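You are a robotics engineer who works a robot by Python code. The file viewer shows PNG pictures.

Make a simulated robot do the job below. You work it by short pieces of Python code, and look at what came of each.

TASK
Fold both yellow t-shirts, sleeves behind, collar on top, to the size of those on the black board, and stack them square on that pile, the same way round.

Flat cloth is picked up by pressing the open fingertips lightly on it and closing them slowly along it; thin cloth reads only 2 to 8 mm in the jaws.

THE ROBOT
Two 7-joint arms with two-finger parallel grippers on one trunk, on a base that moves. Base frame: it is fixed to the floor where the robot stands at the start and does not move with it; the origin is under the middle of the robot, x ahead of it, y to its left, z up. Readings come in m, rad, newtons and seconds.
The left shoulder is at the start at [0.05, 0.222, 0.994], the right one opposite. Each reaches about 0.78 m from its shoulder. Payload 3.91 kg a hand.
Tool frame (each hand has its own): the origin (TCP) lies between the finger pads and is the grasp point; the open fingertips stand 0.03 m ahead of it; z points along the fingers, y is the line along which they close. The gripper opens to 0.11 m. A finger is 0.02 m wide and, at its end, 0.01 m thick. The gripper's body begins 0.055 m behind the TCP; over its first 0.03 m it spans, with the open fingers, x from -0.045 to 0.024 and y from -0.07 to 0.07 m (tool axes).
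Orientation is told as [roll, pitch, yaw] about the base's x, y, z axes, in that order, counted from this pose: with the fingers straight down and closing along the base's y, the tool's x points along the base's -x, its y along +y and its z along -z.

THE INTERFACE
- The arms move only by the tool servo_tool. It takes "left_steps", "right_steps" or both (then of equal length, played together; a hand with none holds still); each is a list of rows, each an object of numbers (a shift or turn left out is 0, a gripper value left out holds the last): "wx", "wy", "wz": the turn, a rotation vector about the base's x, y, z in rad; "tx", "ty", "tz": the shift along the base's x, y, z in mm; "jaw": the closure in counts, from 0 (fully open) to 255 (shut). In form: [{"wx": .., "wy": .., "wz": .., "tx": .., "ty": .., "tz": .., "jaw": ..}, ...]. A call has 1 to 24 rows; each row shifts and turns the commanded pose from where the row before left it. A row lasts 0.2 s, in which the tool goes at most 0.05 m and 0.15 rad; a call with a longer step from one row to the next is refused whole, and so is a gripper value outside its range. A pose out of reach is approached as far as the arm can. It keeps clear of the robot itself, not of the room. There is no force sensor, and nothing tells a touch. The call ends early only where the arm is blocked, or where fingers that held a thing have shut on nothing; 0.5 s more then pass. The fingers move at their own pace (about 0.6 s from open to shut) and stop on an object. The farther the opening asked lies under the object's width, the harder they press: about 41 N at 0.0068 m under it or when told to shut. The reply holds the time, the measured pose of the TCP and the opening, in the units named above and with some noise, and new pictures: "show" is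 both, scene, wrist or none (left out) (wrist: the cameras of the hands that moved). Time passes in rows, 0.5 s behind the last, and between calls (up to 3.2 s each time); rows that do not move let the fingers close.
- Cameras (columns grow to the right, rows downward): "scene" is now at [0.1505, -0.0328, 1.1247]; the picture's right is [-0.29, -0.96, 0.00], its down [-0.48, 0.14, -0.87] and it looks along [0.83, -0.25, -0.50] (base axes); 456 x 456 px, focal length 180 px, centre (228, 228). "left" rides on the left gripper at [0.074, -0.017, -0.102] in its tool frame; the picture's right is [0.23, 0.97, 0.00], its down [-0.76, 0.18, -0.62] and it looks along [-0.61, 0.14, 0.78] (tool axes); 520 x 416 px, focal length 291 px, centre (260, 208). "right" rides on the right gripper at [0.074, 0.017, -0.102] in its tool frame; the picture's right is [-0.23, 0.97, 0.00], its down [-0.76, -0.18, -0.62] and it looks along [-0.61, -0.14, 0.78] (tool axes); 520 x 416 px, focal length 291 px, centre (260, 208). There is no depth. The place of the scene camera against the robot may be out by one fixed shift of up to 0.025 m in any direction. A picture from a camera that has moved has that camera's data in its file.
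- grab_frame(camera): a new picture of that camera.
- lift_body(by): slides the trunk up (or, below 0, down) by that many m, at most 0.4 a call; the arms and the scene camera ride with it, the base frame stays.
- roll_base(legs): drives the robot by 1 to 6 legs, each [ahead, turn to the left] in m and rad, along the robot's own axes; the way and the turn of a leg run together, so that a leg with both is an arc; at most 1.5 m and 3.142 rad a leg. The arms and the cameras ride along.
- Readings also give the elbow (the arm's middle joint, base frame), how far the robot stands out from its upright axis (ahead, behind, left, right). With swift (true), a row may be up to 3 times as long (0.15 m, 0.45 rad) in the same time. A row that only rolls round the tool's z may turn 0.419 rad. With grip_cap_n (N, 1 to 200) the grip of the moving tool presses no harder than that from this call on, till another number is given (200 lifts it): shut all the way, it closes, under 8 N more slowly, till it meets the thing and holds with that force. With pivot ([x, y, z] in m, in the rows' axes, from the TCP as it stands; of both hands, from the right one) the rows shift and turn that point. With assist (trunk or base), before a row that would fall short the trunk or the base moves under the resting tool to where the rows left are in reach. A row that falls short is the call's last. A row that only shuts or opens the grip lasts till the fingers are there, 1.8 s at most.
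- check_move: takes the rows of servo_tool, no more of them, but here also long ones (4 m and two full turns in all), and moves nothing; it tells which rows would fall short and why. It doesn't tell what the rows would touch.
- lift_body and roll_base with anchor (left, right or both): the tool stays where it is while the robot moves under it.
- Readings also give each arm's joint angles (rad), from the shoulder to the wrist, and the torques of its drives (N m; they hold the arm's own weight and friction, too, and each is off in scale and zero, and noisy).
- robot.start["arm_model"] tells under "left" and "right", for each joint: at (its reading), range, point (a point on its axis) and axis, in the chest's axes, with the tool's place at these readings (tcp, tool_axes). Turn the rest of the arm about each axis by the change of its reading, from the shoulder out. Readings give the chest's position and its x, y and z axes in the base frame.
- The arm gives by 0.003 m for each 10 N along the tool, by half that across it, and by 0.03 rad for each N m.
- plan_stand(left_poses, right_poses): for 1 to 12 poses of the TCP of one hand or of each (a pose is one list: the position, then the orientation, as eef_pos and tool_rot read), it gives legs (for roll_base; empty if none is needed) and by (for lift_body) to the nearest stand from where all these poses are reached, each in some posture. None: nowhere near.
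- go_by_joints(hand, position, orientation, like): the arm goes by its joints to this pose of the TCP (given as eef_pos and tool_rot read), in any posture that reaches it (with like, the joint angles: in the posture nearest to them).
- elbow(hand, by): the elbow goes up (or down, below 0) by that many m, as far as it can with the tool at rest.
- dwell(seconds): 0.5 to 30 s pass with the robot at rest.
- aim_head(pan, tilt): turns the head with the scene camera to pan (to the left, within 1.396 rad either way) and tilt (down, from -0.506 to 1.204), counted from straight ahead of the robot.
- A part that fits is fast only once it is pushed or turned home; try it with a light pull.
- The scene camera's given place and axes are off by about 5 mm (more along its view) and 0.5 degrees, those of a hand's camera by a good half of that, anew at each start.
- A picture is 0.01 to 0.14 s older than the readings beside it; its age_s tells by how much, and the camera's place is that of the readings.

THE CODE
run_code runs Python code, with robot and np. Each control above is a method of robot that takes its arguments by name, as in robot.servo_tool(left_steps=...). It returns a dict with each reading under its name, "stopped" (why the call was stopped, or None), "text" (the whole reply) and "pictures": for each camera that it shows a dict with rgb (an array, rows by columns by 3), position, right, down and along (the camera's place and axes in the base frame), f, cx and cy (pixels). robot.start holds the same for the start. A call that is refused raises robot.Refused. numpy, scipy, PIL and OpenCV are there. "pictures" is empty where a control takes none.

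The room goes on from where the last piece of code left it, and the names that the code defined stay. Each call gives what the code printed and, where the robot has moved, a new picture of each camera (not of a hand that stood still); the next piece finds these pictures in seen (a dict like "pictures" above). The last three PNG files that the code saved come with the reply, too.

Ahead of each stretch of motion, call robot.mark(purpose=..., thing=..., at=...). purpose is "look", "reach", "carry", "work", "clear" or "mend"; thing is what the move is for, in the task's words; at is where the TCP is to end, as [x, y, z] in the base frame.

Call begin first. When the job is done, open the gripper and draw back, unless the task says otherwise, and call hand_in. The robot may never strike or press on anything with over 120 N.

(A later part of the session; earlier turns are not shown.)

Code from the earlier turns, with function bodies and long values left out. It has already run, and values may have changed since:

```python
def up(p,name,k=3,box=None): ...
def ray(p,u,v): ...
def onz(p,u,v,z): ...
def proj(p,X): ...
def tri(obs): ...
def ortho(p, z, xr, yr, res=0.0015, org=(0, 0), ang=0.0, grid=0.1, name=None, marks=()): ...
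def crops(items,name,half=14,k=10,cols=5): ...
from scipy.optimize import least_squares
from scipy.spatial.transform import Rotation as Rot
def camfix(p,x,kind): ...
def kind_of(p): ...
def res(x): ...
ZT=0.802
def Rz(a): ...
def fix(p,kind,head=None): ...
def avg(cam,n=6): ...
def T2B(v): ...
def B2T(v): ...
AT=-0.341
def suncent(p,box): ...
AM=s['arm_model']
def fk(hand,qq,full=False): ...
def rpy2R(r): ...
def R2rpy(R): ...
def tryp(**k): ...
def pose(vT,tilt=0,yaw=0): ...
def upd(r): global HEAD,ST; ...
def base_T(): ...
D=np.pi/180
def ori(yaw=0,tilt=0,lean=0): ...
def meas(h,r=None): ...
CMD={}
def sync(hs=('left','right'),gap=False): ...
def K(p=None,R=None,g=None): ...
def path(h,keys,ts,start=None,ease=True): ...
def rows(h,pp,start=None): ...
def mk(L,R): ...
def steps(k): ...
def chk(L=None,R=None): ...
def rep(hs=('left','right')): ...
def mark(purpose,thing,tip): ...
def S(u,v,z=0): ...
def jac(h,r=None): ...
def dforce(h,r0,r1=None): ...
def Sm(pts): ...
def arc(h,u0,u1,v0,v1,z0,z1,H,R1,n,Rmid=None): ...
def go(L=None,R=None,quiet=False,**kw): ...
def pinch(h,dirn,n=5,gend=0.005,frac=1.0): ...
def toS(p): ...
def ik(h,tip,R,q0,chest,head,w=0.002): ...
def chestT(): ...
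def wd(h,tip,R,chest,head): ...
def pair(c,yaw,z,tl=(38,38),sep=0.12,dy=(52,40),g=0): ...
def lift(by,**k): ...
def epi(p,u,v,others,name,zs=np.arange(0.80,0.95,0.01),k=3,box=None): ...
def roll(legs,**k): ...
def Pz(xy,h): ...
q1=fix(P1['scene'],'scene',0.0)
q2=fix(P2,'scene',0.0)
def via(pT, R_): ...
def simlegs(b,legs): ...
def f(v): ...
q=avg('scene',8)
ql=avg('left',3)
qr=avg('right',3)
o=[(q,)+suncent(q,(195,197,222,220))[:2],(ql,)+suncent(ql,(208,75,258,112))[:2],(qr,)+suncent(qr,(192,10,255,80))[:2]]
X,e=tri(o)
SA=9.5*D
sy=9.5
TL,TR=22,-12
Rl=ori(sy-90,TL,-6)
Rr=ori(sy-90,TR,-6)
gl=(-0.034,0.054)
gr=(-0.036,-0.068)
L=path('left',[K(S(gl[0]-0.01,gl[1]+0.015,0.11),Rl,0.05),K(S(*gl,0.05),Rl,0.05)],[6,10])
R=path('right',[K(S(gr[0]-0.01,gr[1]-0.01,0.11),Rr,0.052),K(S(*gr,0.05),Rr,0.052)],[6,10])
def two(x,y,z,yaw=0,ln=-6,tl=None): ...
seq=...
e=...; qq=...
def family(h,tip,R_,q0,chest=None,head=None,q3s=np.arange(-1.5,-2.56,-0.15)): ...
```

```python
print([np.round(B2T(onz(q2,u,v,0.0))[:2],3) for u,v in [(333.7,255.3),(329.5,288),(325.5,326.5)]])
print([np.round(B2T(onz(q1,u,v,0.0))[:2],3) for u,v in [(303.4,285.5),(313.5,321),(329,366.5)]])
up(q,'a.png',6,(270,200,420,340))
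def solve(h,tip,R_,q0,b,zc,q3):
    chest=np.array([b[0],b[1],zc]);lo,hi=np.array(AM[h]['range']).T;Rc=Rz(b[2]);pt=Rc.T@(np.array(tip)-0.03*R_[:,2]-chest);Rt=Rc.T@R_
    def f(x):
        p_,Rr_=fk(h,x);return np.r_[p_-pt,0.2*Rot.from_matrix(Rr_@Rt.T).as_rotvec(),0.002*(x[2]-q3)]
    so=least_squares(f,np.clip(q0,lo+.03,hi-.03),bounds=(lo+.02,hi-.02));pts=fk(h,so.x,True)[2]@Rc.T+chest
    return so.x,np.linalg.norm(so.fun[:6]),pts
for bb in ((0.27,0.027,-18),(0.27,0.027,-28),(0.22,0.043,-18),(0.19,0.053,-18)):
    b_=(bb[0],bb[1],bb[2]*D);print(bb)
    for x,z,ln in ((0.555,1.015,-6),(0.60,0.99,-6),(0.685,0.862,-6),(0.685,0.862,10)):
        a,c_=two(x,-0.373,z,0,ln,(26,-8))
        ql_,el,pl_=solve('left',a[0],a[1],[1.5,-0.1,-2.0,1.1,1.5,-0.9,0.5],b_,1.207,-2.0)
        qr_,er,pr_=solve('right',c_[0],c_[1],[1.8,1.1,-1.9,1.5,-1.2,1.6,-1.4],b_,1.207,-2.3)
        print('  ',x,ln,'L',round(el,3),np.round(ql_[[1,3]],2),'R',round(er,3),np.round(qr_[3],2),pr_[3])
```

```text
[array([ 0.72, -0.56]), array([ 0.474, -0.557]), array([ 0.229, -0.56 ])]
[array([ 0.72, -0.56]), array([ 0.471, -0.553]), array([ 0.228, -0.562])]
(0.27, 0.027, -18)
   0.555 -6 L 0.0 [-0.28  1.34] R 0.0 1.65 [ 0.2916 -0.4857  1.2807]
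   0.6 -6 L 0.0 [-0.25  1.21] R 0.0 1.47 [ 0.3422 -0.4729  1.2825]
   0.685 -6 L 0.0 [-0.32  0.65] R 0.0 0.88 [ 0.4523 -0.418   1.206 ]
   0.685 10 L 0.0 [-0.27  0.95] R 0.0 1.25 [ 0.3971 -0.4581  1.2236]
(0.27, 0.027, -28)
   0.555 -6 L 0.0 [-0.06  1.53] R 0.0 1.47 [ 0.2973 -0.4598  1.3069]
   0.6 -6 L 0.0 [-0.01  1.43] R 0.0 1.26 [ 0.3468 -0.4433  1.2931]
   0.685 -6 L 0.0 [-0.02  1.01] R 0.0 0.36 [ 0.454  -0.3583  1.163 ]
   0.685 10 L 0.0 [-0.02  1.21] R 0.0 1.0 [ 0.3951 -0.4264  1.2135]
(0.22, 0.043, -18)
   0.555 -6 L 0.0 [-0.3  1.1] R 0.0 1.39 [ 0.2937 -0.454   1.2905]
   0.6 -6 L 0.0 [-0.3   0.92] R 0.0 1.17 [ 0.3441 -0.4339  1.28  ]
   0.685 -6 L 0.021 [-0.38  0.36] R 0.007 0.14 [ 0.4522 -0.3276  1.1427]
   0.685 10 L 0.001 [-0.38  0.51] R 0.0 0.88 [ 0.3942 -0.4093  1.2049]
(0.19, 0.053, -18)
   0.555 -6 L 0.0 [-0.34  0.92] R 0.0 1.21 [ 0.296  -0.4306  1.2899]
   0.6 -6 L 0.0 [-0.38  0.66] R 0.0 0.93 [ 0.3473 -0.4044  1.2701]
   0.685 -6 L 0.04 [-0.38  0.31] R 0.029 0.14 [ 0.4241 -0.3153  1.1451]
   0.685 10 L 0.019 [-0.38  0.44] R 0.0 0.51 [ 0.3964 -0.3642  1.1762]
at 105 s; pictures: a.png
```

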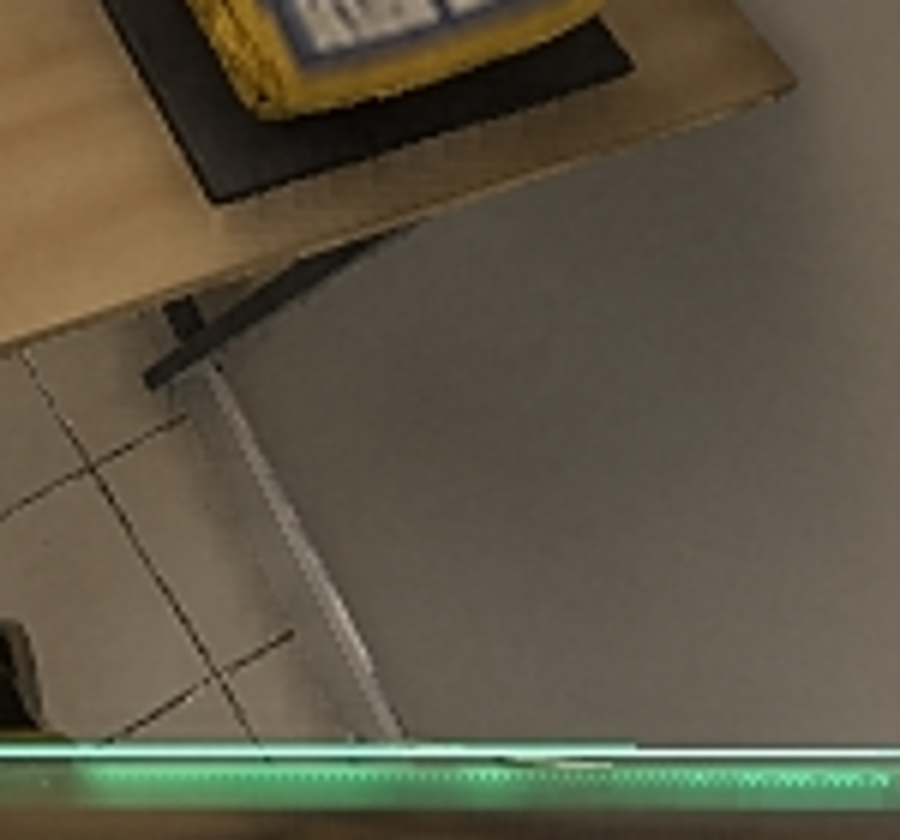

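```python
mark('reach','collar corners of the folded t-shirt',S(*gl,0.005))
go(L,R)
ql=avg('left',3);qr=avg('right',3)
def fing(h,p=None,R_=None,g=None):
    a=CMD[h];p=a[0] if p is None else p;R_=a[1] if R_ is None else R_;g=a[2] if g is None else g
    return [[p+sg*R_[:,1]*(g/2+t)+R_[:,0]*w for t,w in ((0,-.01),(0,.01),(.01,.01),(.01,-.01))] for sg in (1,-1)]
mk_=sum(fing('left'),[])+sum(fing('right'),[])
ortho(ql,ZT+0.008,(0.64,0.82),(-0.13,0.13),res=0.0003,ang=AT,name='a.png',grid=0.02,marks=mk_);
ortho(qr,ZT+0.008,(0.64,0.82),(-0.13,0.13),res=0.0003,ang=AT,name='b.png',grid=0.02,marks=mk_);
```

```text
t 107.6 chest [0.2613, -0.064, 1.2037]
left tip [0.7137 0.06   0.8516] err mm [-0.4 -0.1 -0.4] rot err 0.004 gap 0.0507 q [1.569, 0.935, -2.089, 1.878, 1.613, -0.714, -0.222] tq [11.31, 0.4, 6.52, 1.71, 0.1, 0.43, -0.08] elbow [0.635 0.384 1.193]
right tip [ 0.7322 -0.06    0.8518] err mm [ 0.   0.5 -0.2] rot err 0.003 gap 0.0507 q [1.421, -0.049, -1.859, 0.927, -1.279, 1.253, -1.127] tq [10.48, -1.21, 2.96, 0.02, 0.25, -0.2, 0.12] elbow [ 0.535 -0.258  1.154]
at 108 s; pictures: scene, right, left, a.png, b.png
```

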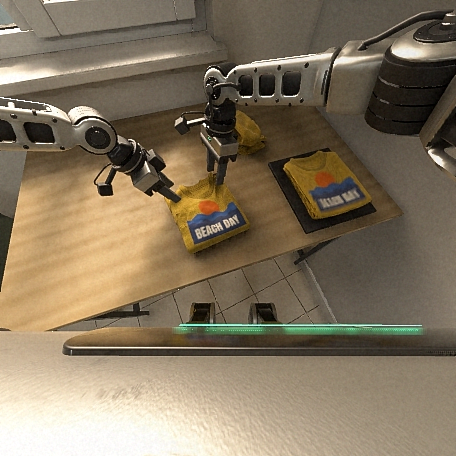

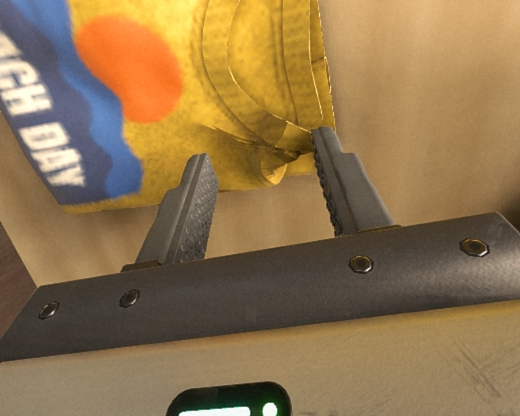

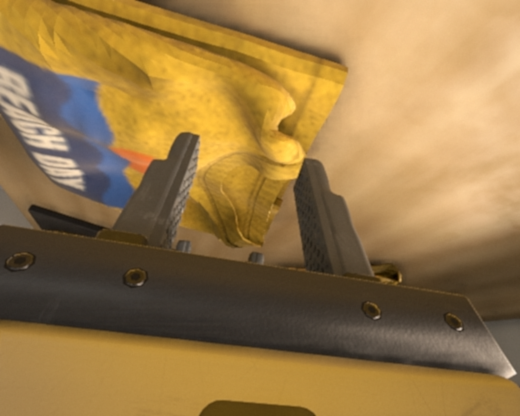

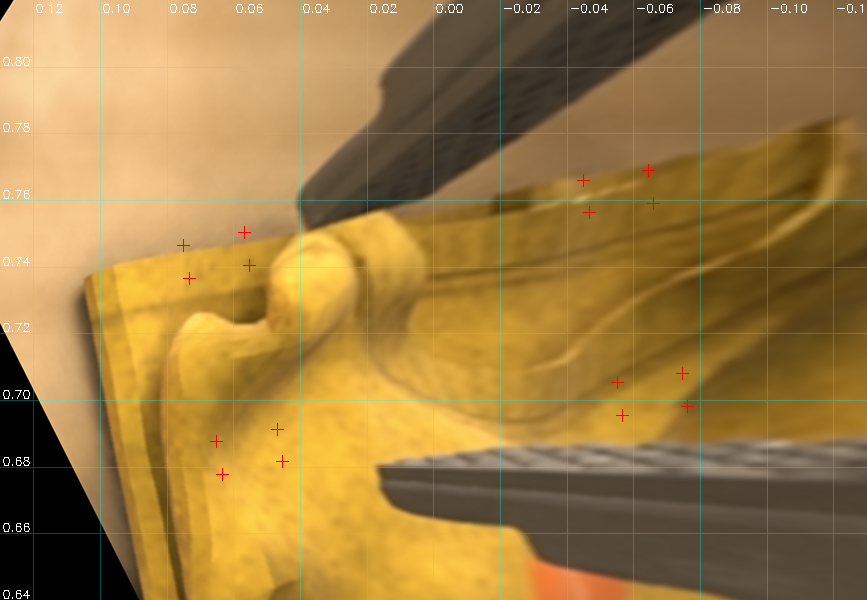

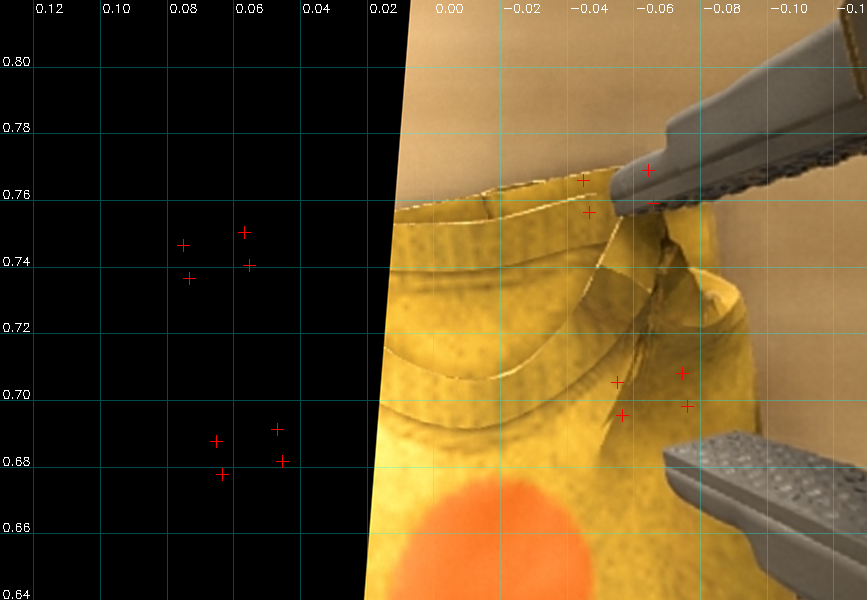

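```python
Rl=ori(sy-90,TL,-8);Rr=ori(sy-90,TR,-8)
gl=(-0.036,0.058);gr=(-0.036,-0.071)
L=path('left',[K(S(*gl,0.0075),Rl)],[5]);R=path('right',[K(S(*gr,0.006),Rr)],[5])
go(L,R)
du=Rz(SA)@[-1,0,0]
L=pinch('left',du,6,gend=0.010,frac=0.8);R=pinch('right',du,6,gend=0.010,frac=0.8)
go(L,R)
print(toS(CMD['left'][0]),toS(CMD['right'][0]))
q=avg('scene',4);ql=avg('left',3);qr=avg('right',3)
up(q,'a.png',9,(150,150,270,265));up(ql,'b.png',3,(60,0,420,260));up(qr,'c.png',3,(60,0,420,260))
```

```text
t 109.5 chest [0.2605, -0.0636, 1.2069]
left tip [0.7112 0.0633 0.8123] err mm [-0.2 -0.5  2.8] rot err 0.005 gap 0.0504 q [1.464, 0.892, -2.103, 1.78, 1.642, -0.635, -0.298] tq [9.18, 0.61, 5.35, 1.14, 0.21, 0.04, -0.08] elbow [0.64  0.373 1.176]
right tip [ 0.7332 -0.0634  0.8104] err mm [0.5 0.  2.4] rot err 0.003 gap 0.0507 q [1.311, -0.136, -1.874, 0.703, -1.279, 1.26, -1.25] tq [8.8, -2.9, 1.57, 0.06, 0.19, -0.26, 0.07] elbow [ 0.532 -0.229  1.126]
t 116.7 chest [0.2609, -0.0637, 1.2069]
left tip [0.6972 0.0601 0.8118] err mm [ 1.6 -1.   2.3] rot err 0.005 gap 0.0073 q [1.468, 0.895, -2.119, 1.833, 1.573, -0.623, -0.222] tq [8.82, 0.4, 4.42, 1.96, 0.22, -0.35, -0.1] elbow [0.639 0.373 1.176]
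right tip [ 0.7167 -0.0656  0.8103] err mm [0.6 0.7 2.3] rot err 0.007 gap 0.0081 q [1.33, -0.063, -1.887, 0.86, -1.293, 1.23, -1.173] tq [9.26, -1.34, 1.5, -0.53, -0.09, 0.01, 0.09] elbow [ 0.531 -0.251  1.13 ]
[-0.052   0.058   0.0075] [-0.0528 -0.071   0.006 ]
at 118 s; pictures: scene, right, left, a.png, b.png, c.png
```

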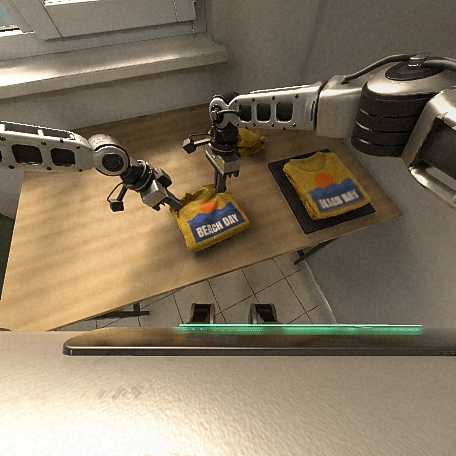

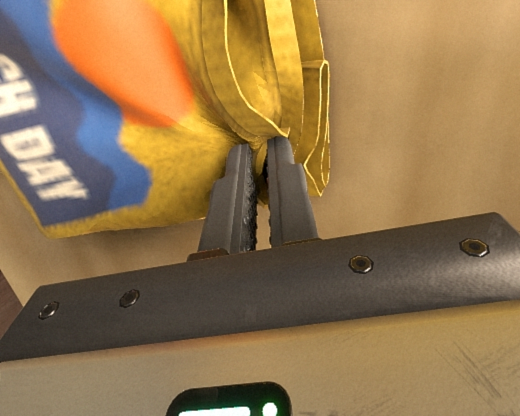

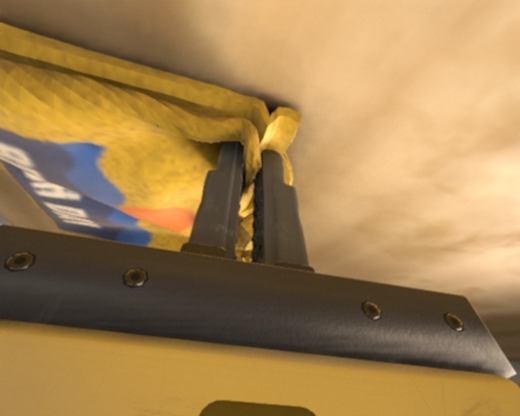

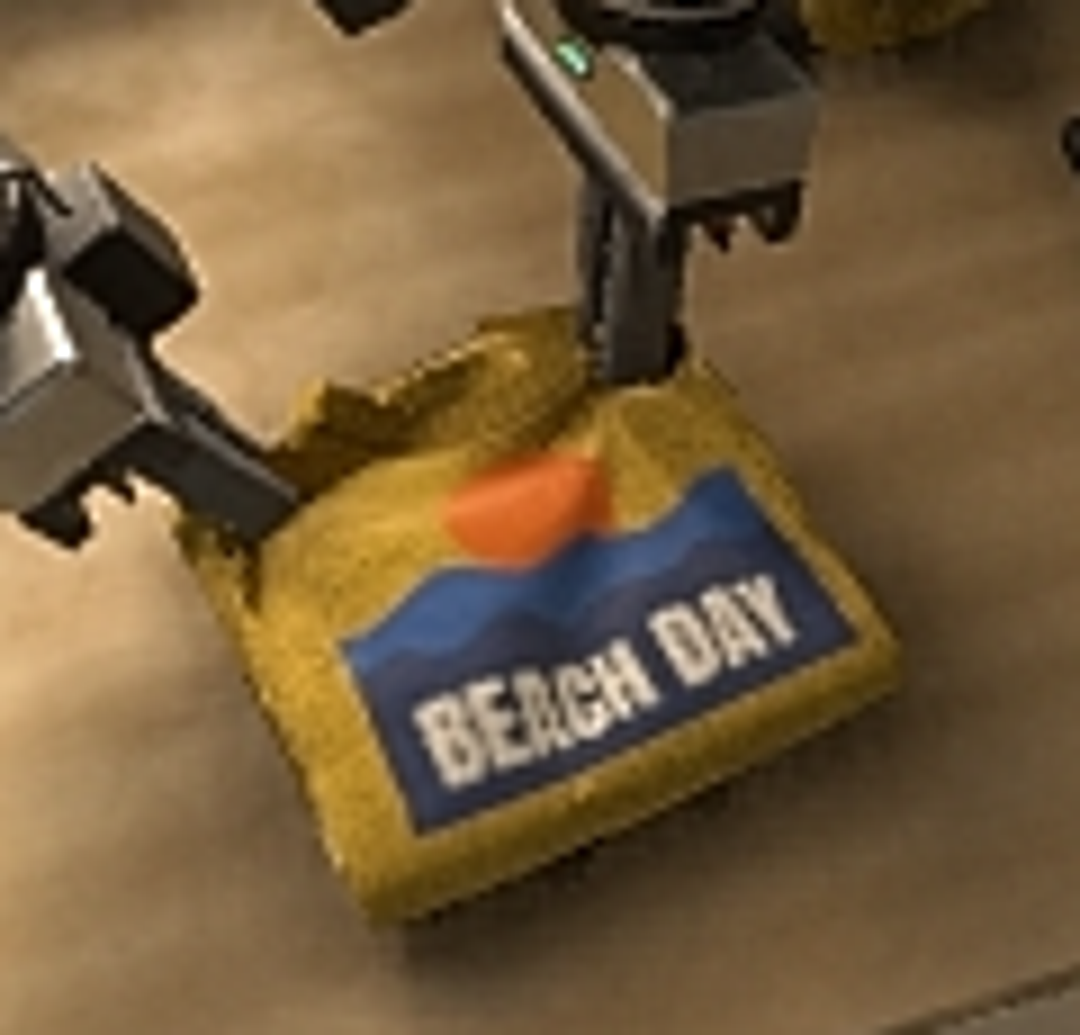

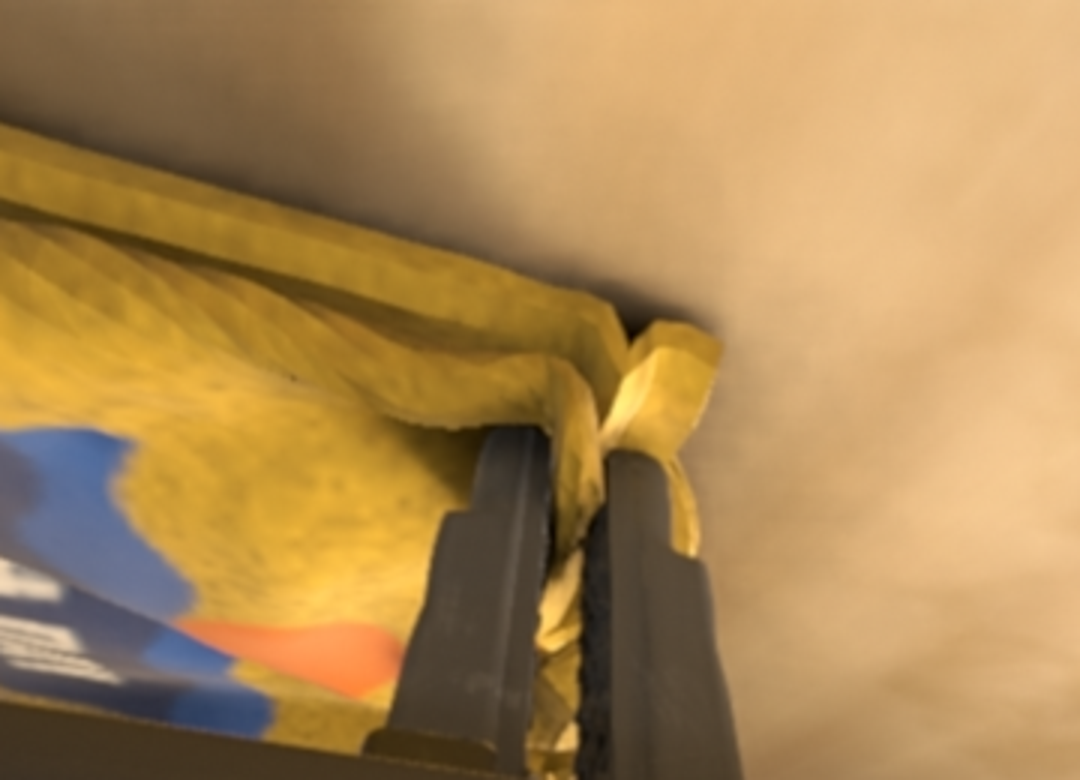

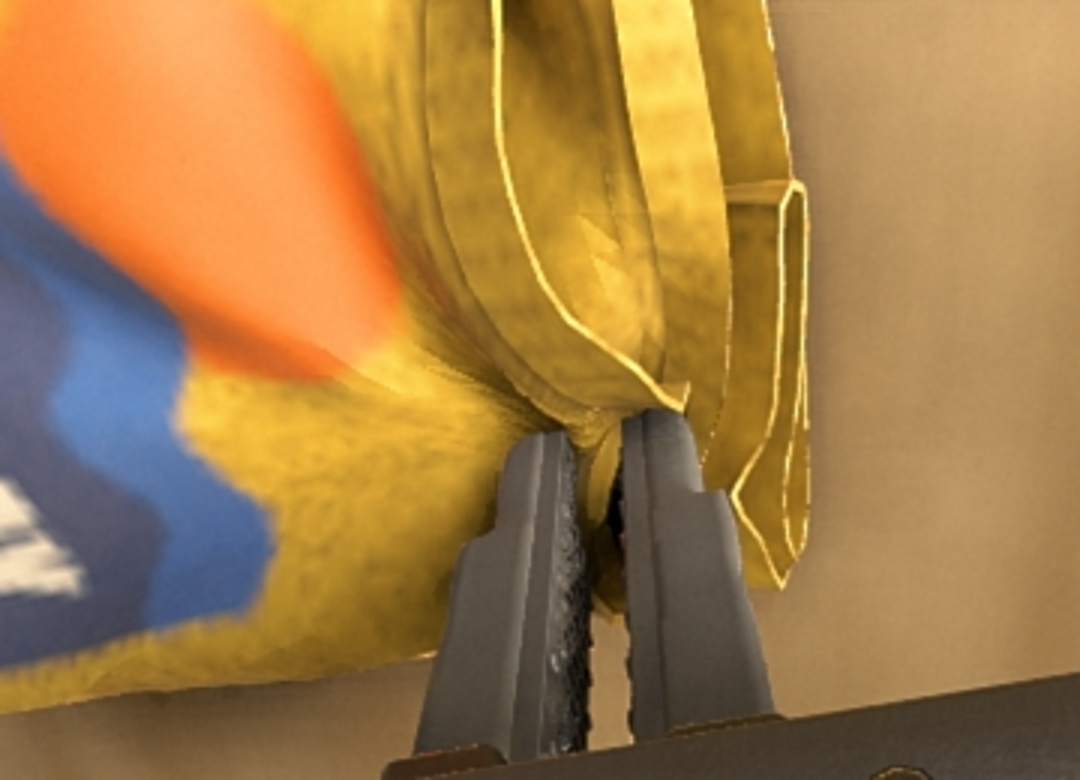

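```python
mark('carry','folded t-shirt to the pile',(0.685,-0.373,0.862))
L=path('left',[K(S(-0.058,0.058,0.047))],[4]);R=path('right',[K(S(-0.059,-0.071,0.046))],[4])
go(L,R)
q=avg('scene',4);ql=avg('left',3);qr=avg('right',3)
up(q,'a.png',9,(150,150,270,265));up(ql,'b.png',3,(60,0,420,260));up(qr,'c.png',3,(60,0,420,260))
```

```text
t 118.9 chest [0.2614, -0.0639, 1.2068]
left tip [0.6897 0.0602 0.8493] err mm [-0.   0.   0.3] rot err 0.003 gap 0.0073 q [1.546, 0.951, -2.093, 1.937, 1.573, -0.709, -0.169] tq [10.97, -0.15, 6.6, 1.41, 0.27, 0.12, -0.15] elbow [0.632 0.387 1.192]
right tip [ 0.7104 -0.0677  0.8481] err mm [ 0.4 -0.4  0.1] rot err 0.006 gap 0.0073 q [1.415, 0.005, -1.866, 1.021, -1.286, 1.258, -1.084] tq [10.11, -2.28, 3.09, -0.2, 0.28, 0.08, -0.01] elbow [ 0.532 -0.273  1.155]
at 119 s; pictures: scene, right, left, a.png, b.png, c.png
```

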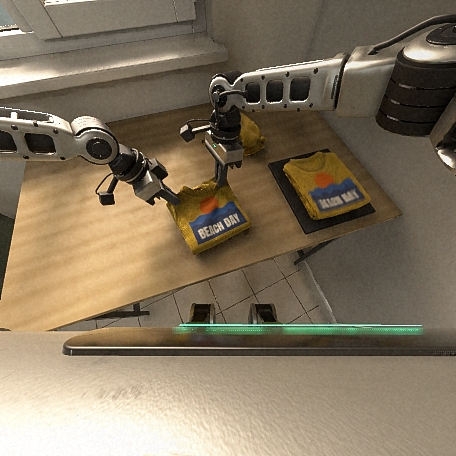

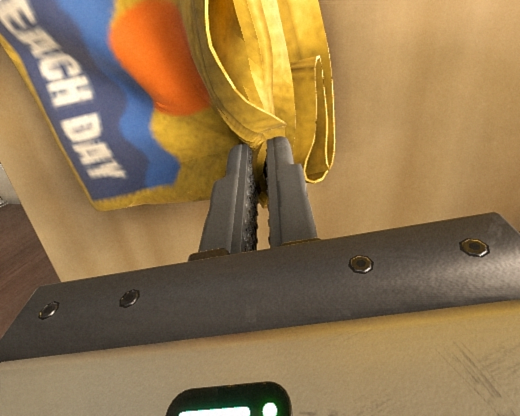

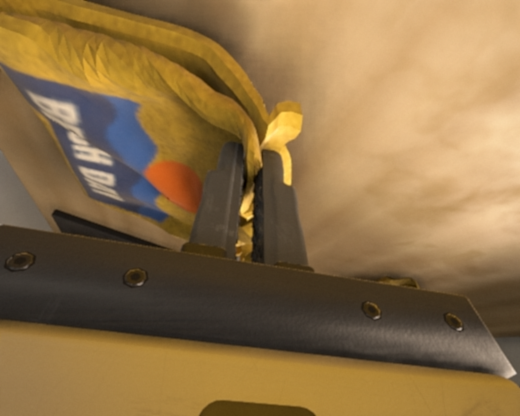

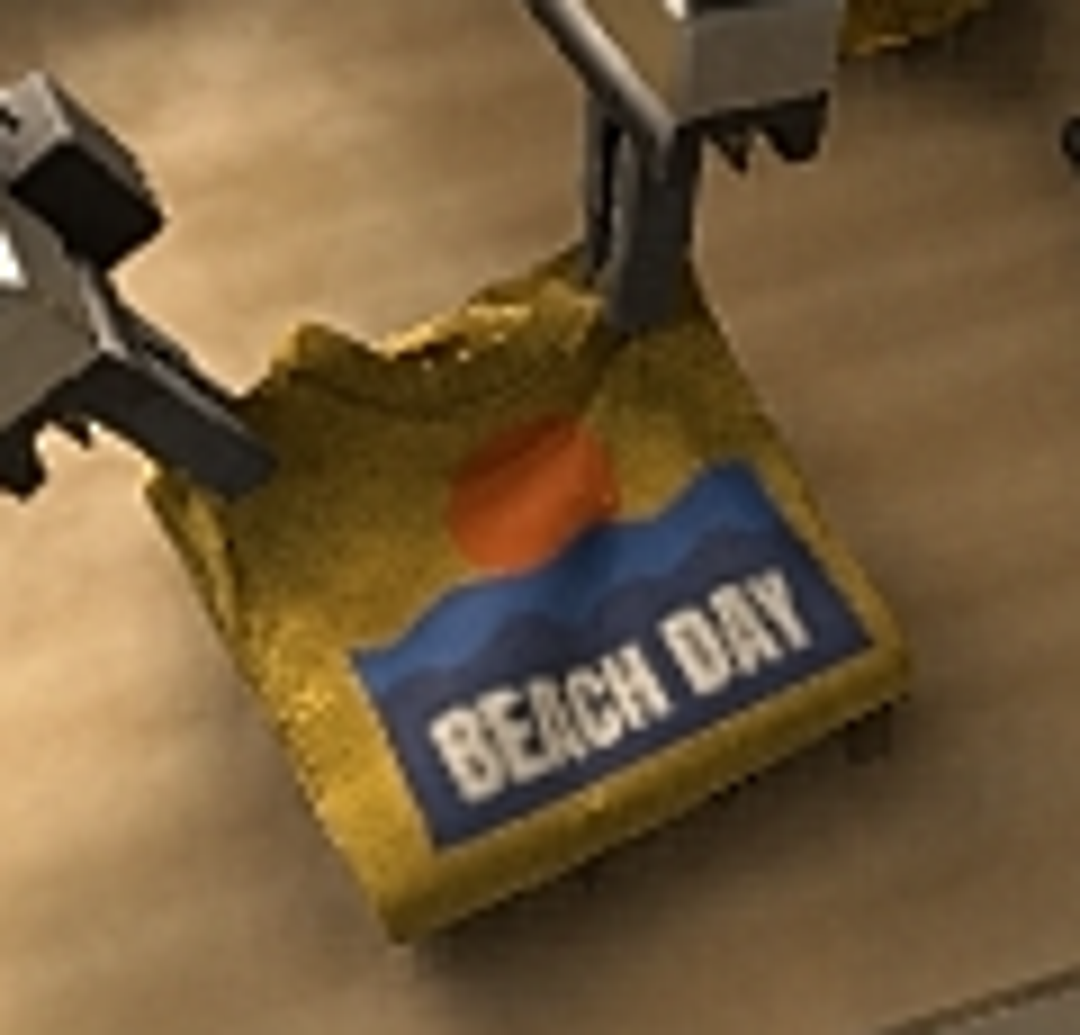

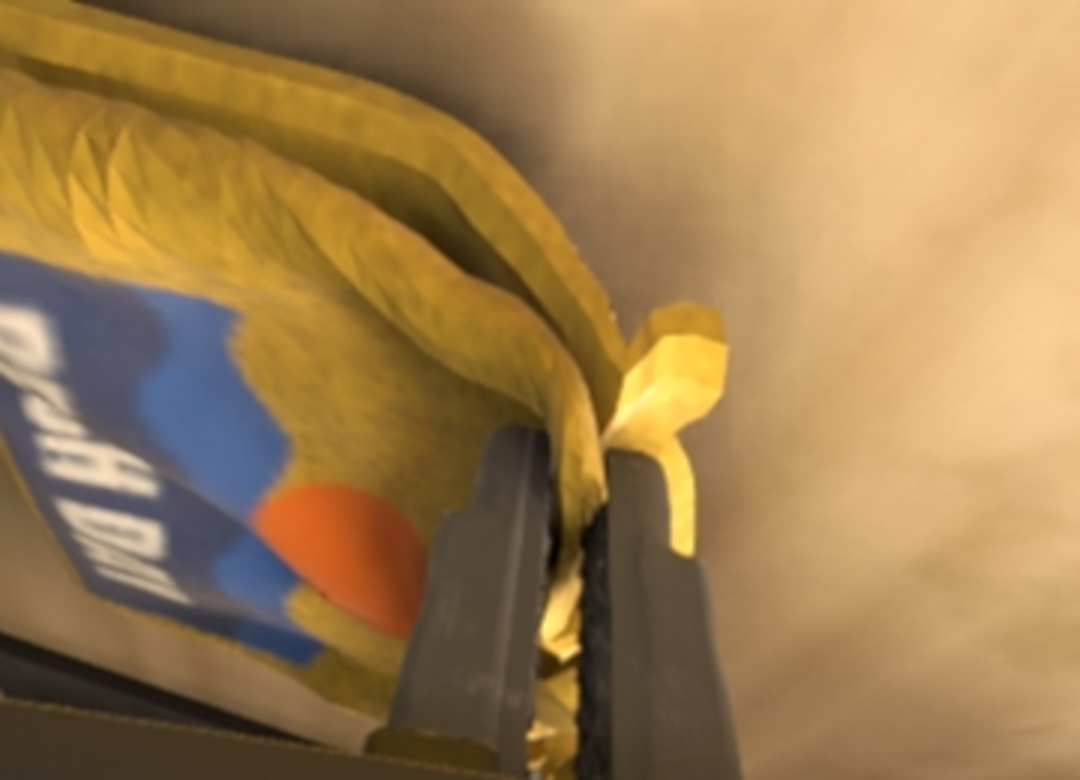

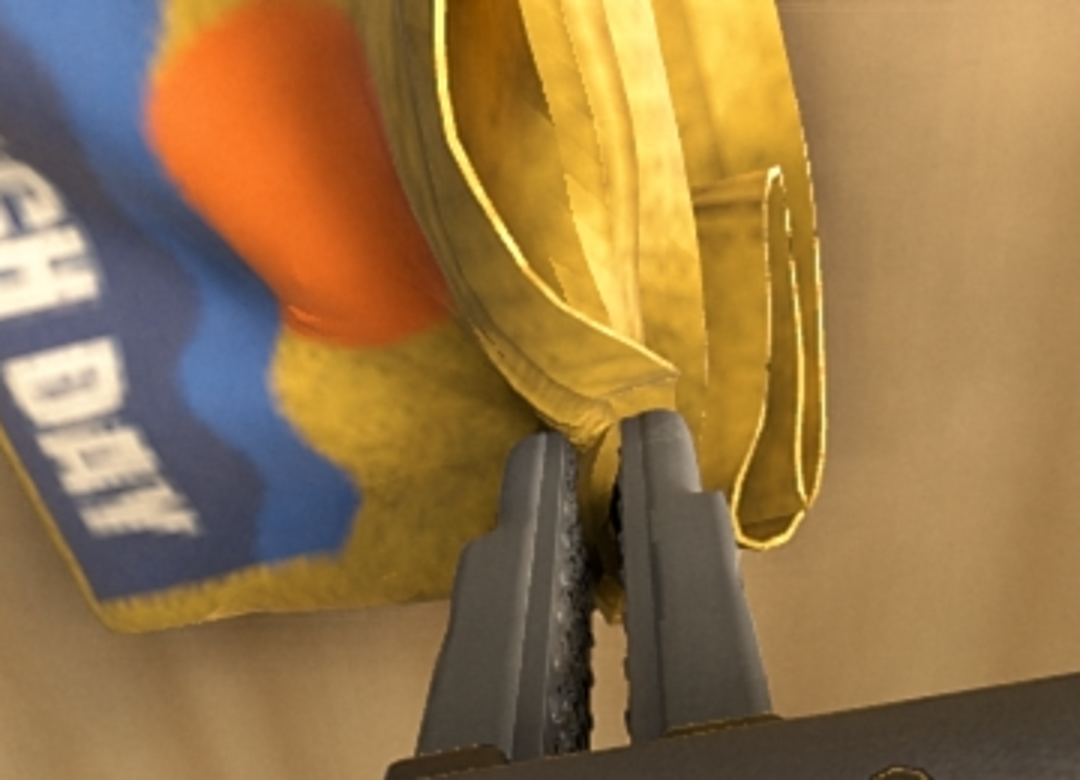

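```python
L=path('left',[K(S(-0.072,0.058,0.085)),K(S(-0.10,0.058,0.125),ori(sy-90,TL,-2))],[3,6]);R=path('right',[K(S(-0.073,-0.071,0.084)),K(S(-0.101,-0.071,0.124),ori(sy-90,TR,-2))],[3,6])
go(L,R)
q=avg('scene',4);ql=avg('left',3);qr=avg('right',3)
up(q,'a.png',8,(140,140,280,275));up(ql,'b.png',3,(60,0,420,260));up(qr,'c.png',3,(60,0,420,260))
```

```text
t 120.4 chest [0.2611, -0.0641, 1.2051]
left tip [0.6484 0.0531 0.9276] err mm [ 0.1 -0.1  0.6] rot err 0.001 gap 0.007 q [1.752, 1.035, -2.073, 2.272, 1.384, -0.864, 0.168] tq [10.19, -0.54, 6.48, 1.43, 0.14, 0.2, -0.15] elbow [0.617 0.408 1.226]
right tip [ 0.6685 -0.0744  0.9265] err mm [-0.1 -0.2  0.5] rot err 0.004 gap 0.0073 q [1.632, 0.229, -1.859, 1.534, -1.314, 1.18, -0.822] tq [10.22, -0.7, 4.04, -0.9, 0.25, -0.12, 0.01] elbow [ 0.512 -0.336  1.217]
at 121 s; pictures: scene, right, left, a.png, b.png, c.png
```

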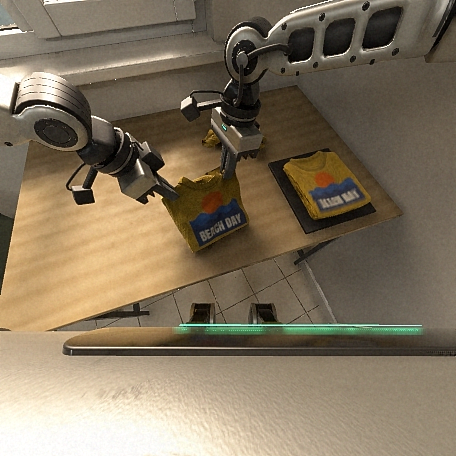

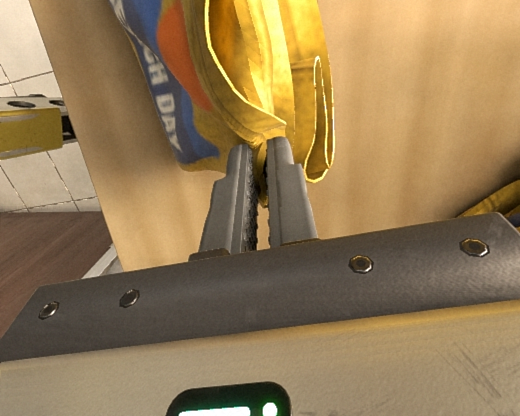

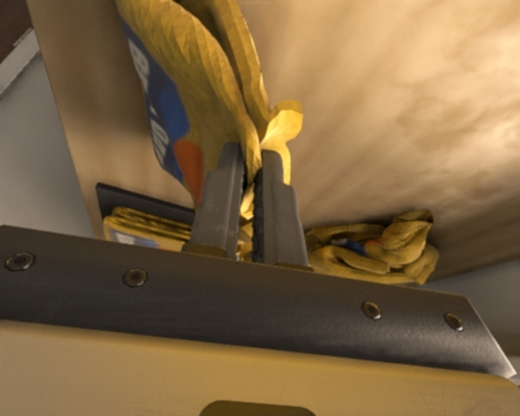

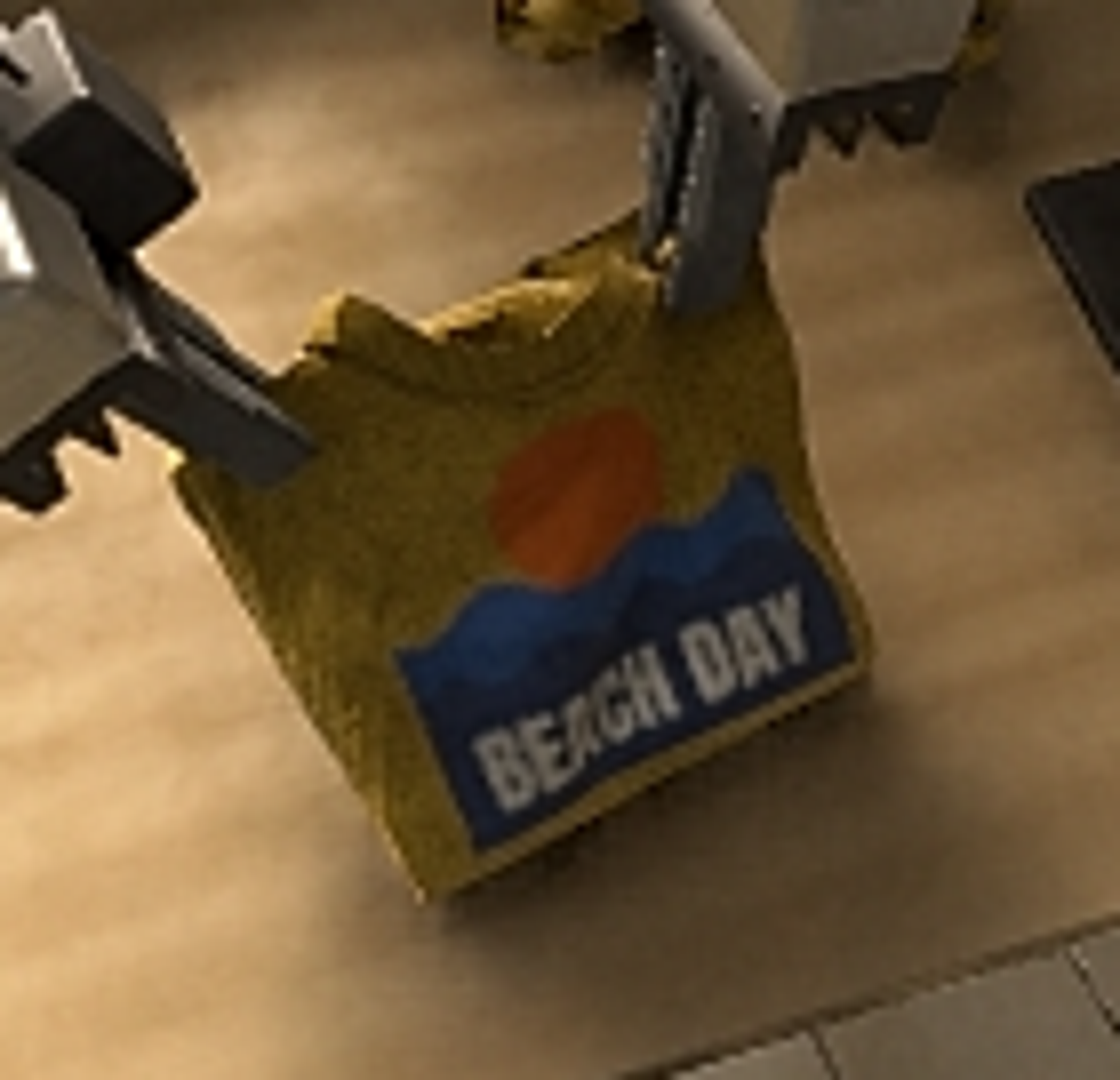

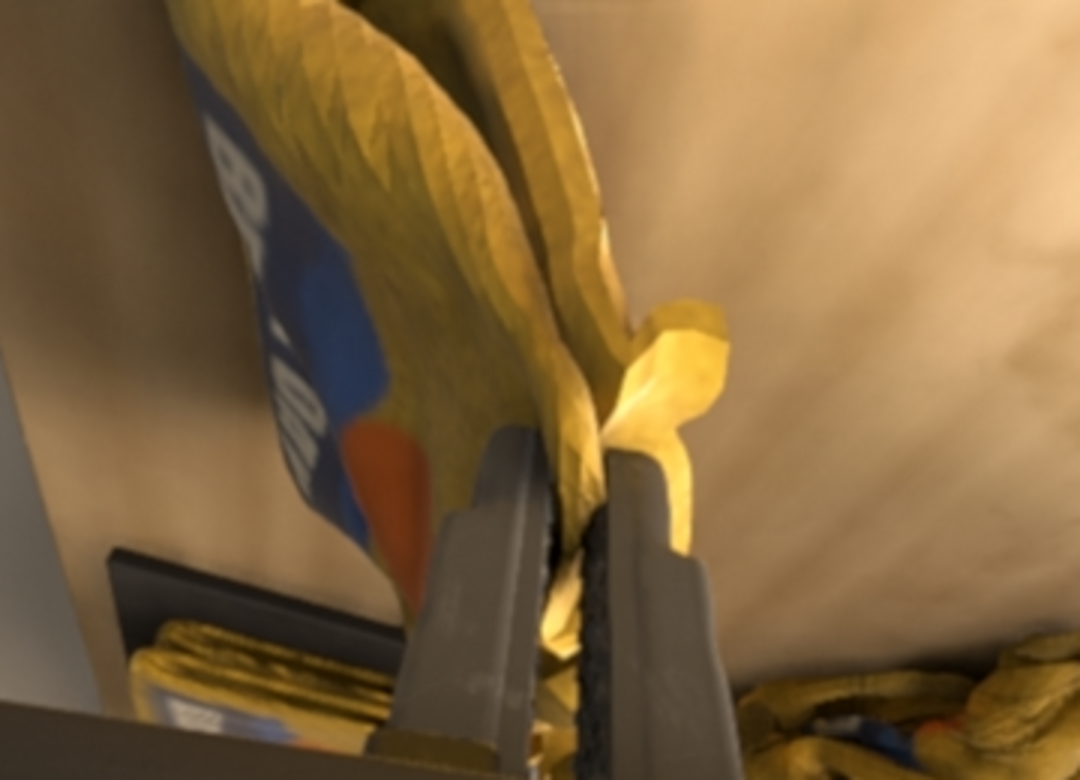

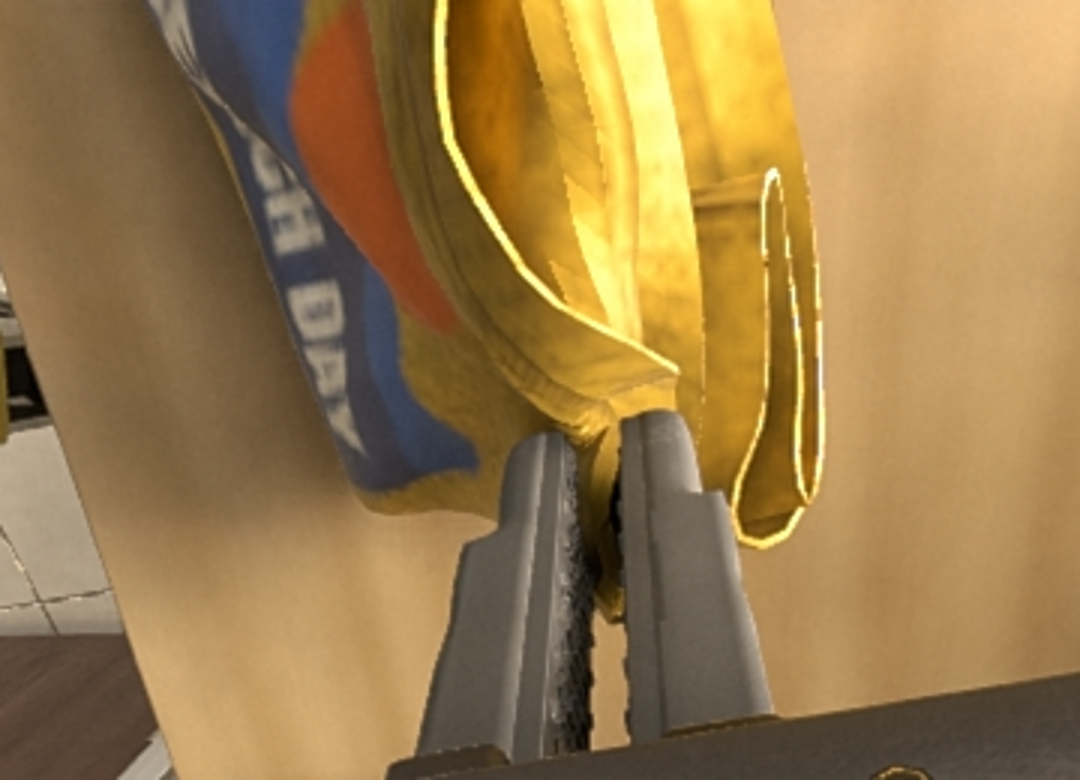

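```python
def two(x,y,z,yaw=0,ln=-2,tl=None,v=(0.058,-0.071)):
    tl=tl or (TL,TR);e=Rz(yaw*D)
    c=np.array([x,y,z]);return (c+e@[0,v[0],0],ori(yaw-90,tl[0],ln),None),(c+e@[-0.001,v[1],0],ori(yaw-90,tl[1],ln),None)
def both(seq,ts,**k): return path('left',[a for a,b in seq],ts,**k),path('right',[b for a,b in seq],ts,**k)
L,R=both([two(0.645,-0.02,0.99,10),two(0.645,-0.14,1.035,10,tl=(24,-10))],[4,11])
chk(L,R)
go(L,R)
r=roll([[-0.03,-10*D]]);rep()
q=avg('scene',6);ql=avg('left',3);qr=avg('right',3)
up(q,'a.png',5,(130,70,400,290))
```

```text
{'left_steps': (np.float64(23.1), np.float64(0.006), 11), 'right_steps': (np.float64(23.2), np.float64(0.006), 11)}
every row is in reach
t 123.4 chest [0.2613, -0.0639, 1.2062]
left tip [ 0.6338 -0.0831  1.0351] err mm [-1.1 -0.3  0.1] rot err 0.004 gap 0.007 q [1.913, 0.579, -1.829, 2.098, 1.646, -0.976, 0.435] tq [12.09, 0.42, 6.85, -0.39, -0.07, 0.43, -0.09] elbow [0.663 0.287 1.288]
right tip [ 0.6565 -0.2104  1.0352] err mm [ 0.2 -0.3  0.2] rot err 0.002 gap 0.0073 q [1.833, 0.592, -1.782, 1.641, -1.187, 1.436, -1.056] tq [9.78, -2.14, 3.69, -1.32, 0.17, -0.07, 0.13] elbow [ 0.439 -0.419  1.269]
None [] [ 0.2376  0.0364 -0.483 ] [0.52, 0.29, 0.43, 0.44]
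left moved [-52.3 -48.3  -0. ] 0.007
right moved [-73.5 -50.3   0.2] 0.0073
left tip [ 0.5827 -0.1311  1.035 ] err mm [0. 0. 0.] rot err 0.0 gap 0.007 q [1.925, 0.578, -1.845, 2.098, 1.651, -0.962, 0.431] tq [12.42, 0.34, 7.13, -0.58, 0.02, 0.29, -0.13] elbow [0.672 0.229 1.292]
right tip [ 0.5829 -0.2604  1.0352] err mm [0. 0. 0.] rot err 0.0 gap 0.0073 q [1.834, 0.586, -1.782, 1.639, -1.189, 1.44, -1.054] tq [9.3, -1.66, 3.8, -1.39, 0.21, -0.1, 0.12] elbow [ 0.335 -0.429  1.27 ]
at 126 s; pictures: scene, right, left, a.png
```

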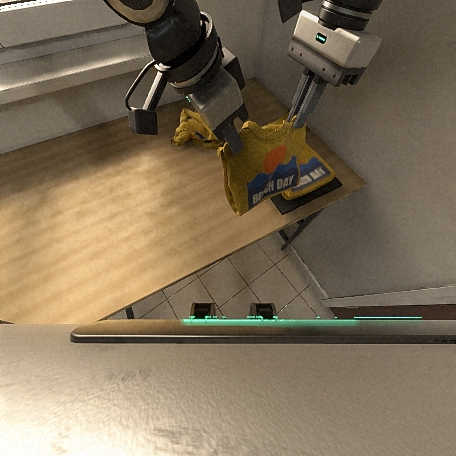

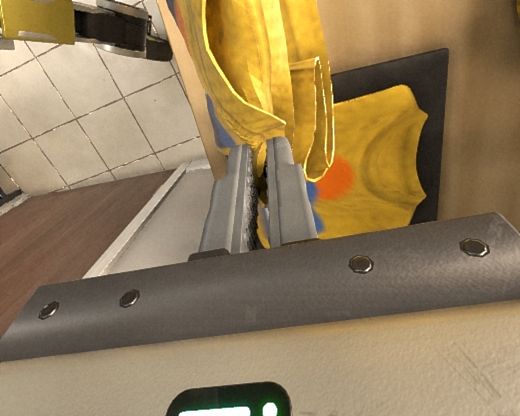

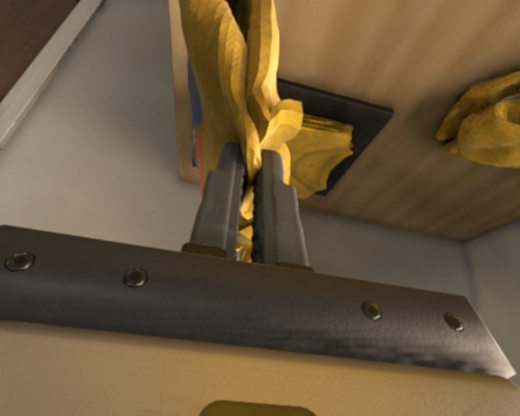

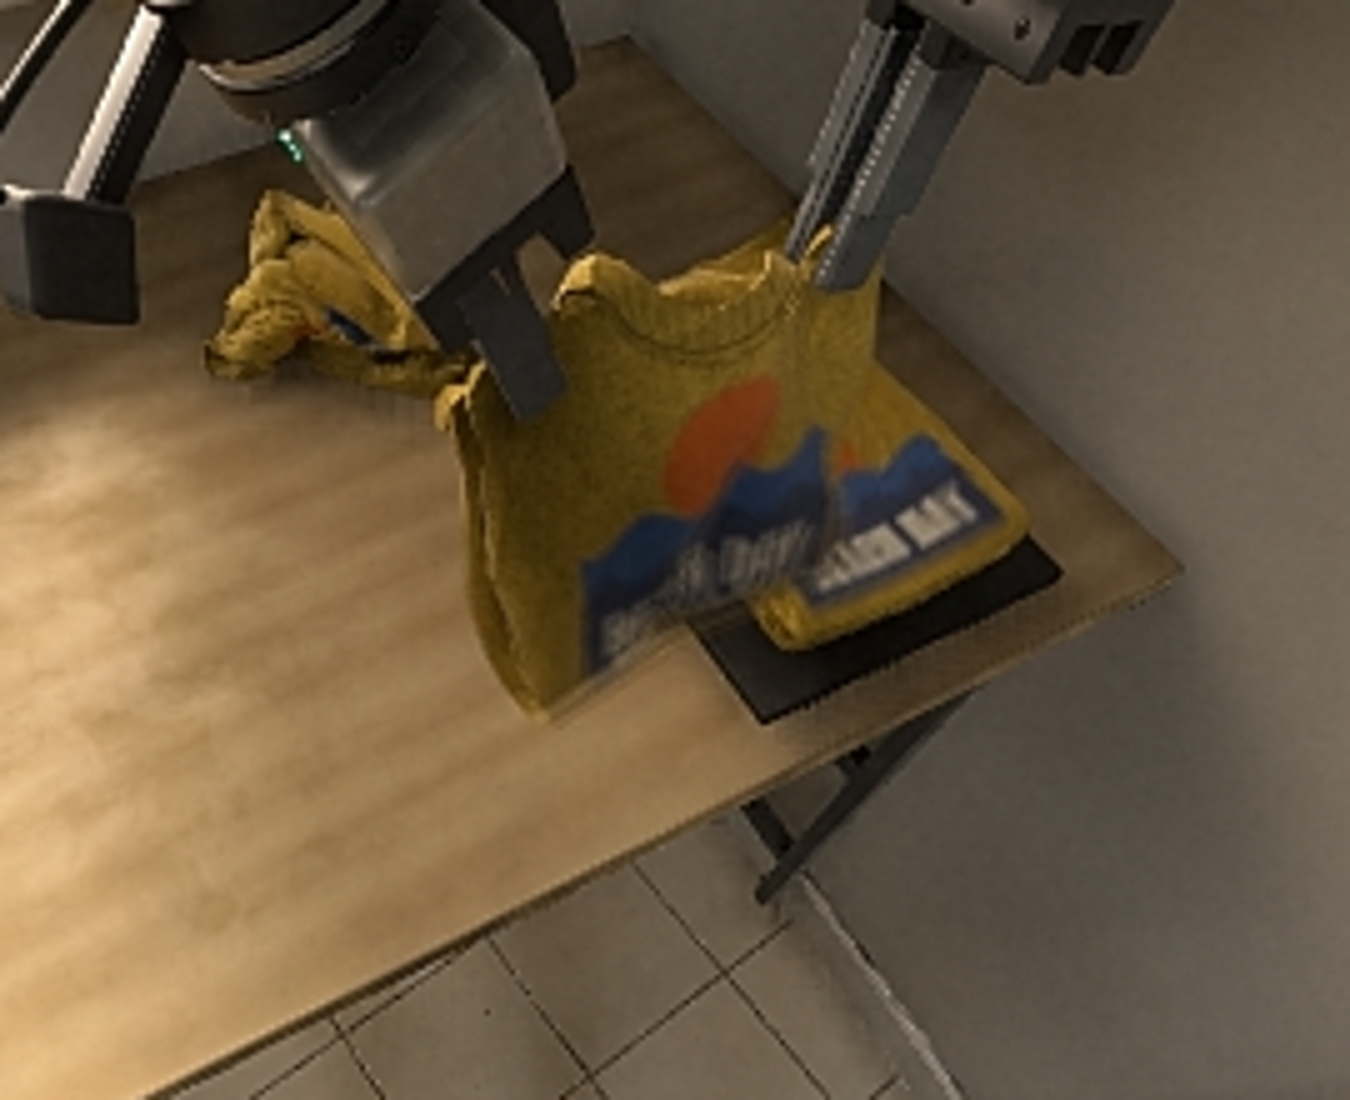

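```python
def onT(p,u,v,ax,val):
    o,d=ray(p,u,v);o=B2T(o);d=B2T(d);return o+d*(val-o[ax])/d[ax]
q=avg('scene',6);qr=avg('right',3);ql=avg('left',3)
up(q,'a.png',8,(200,100,350,230))
for y in (-0.095,-0.10,-0.105): print(onT(q,238,214,1,y))
print(onT(q,293,184,1,-0.28))
ortho(qr,0.843,(0.48,0.82),(-0.55,-0.21),res=0.0005,ang=AT,grid=0.05,name='b.png');
ortho(q,0.843,(0.48,0.82),(-0.55,-0.21),res=0.0005,ang=AT,grid=0.05,name='c.png');
```

```text
[ 0.4873 -0.095   0.9827]
[ 0.4946 -0.1     0.9668]
[ 0.502  -0.105   0.9509]
[ 0.5327 -0.28    0.9086]
at 126 s; pictures: a.png, b.png, c.png
```

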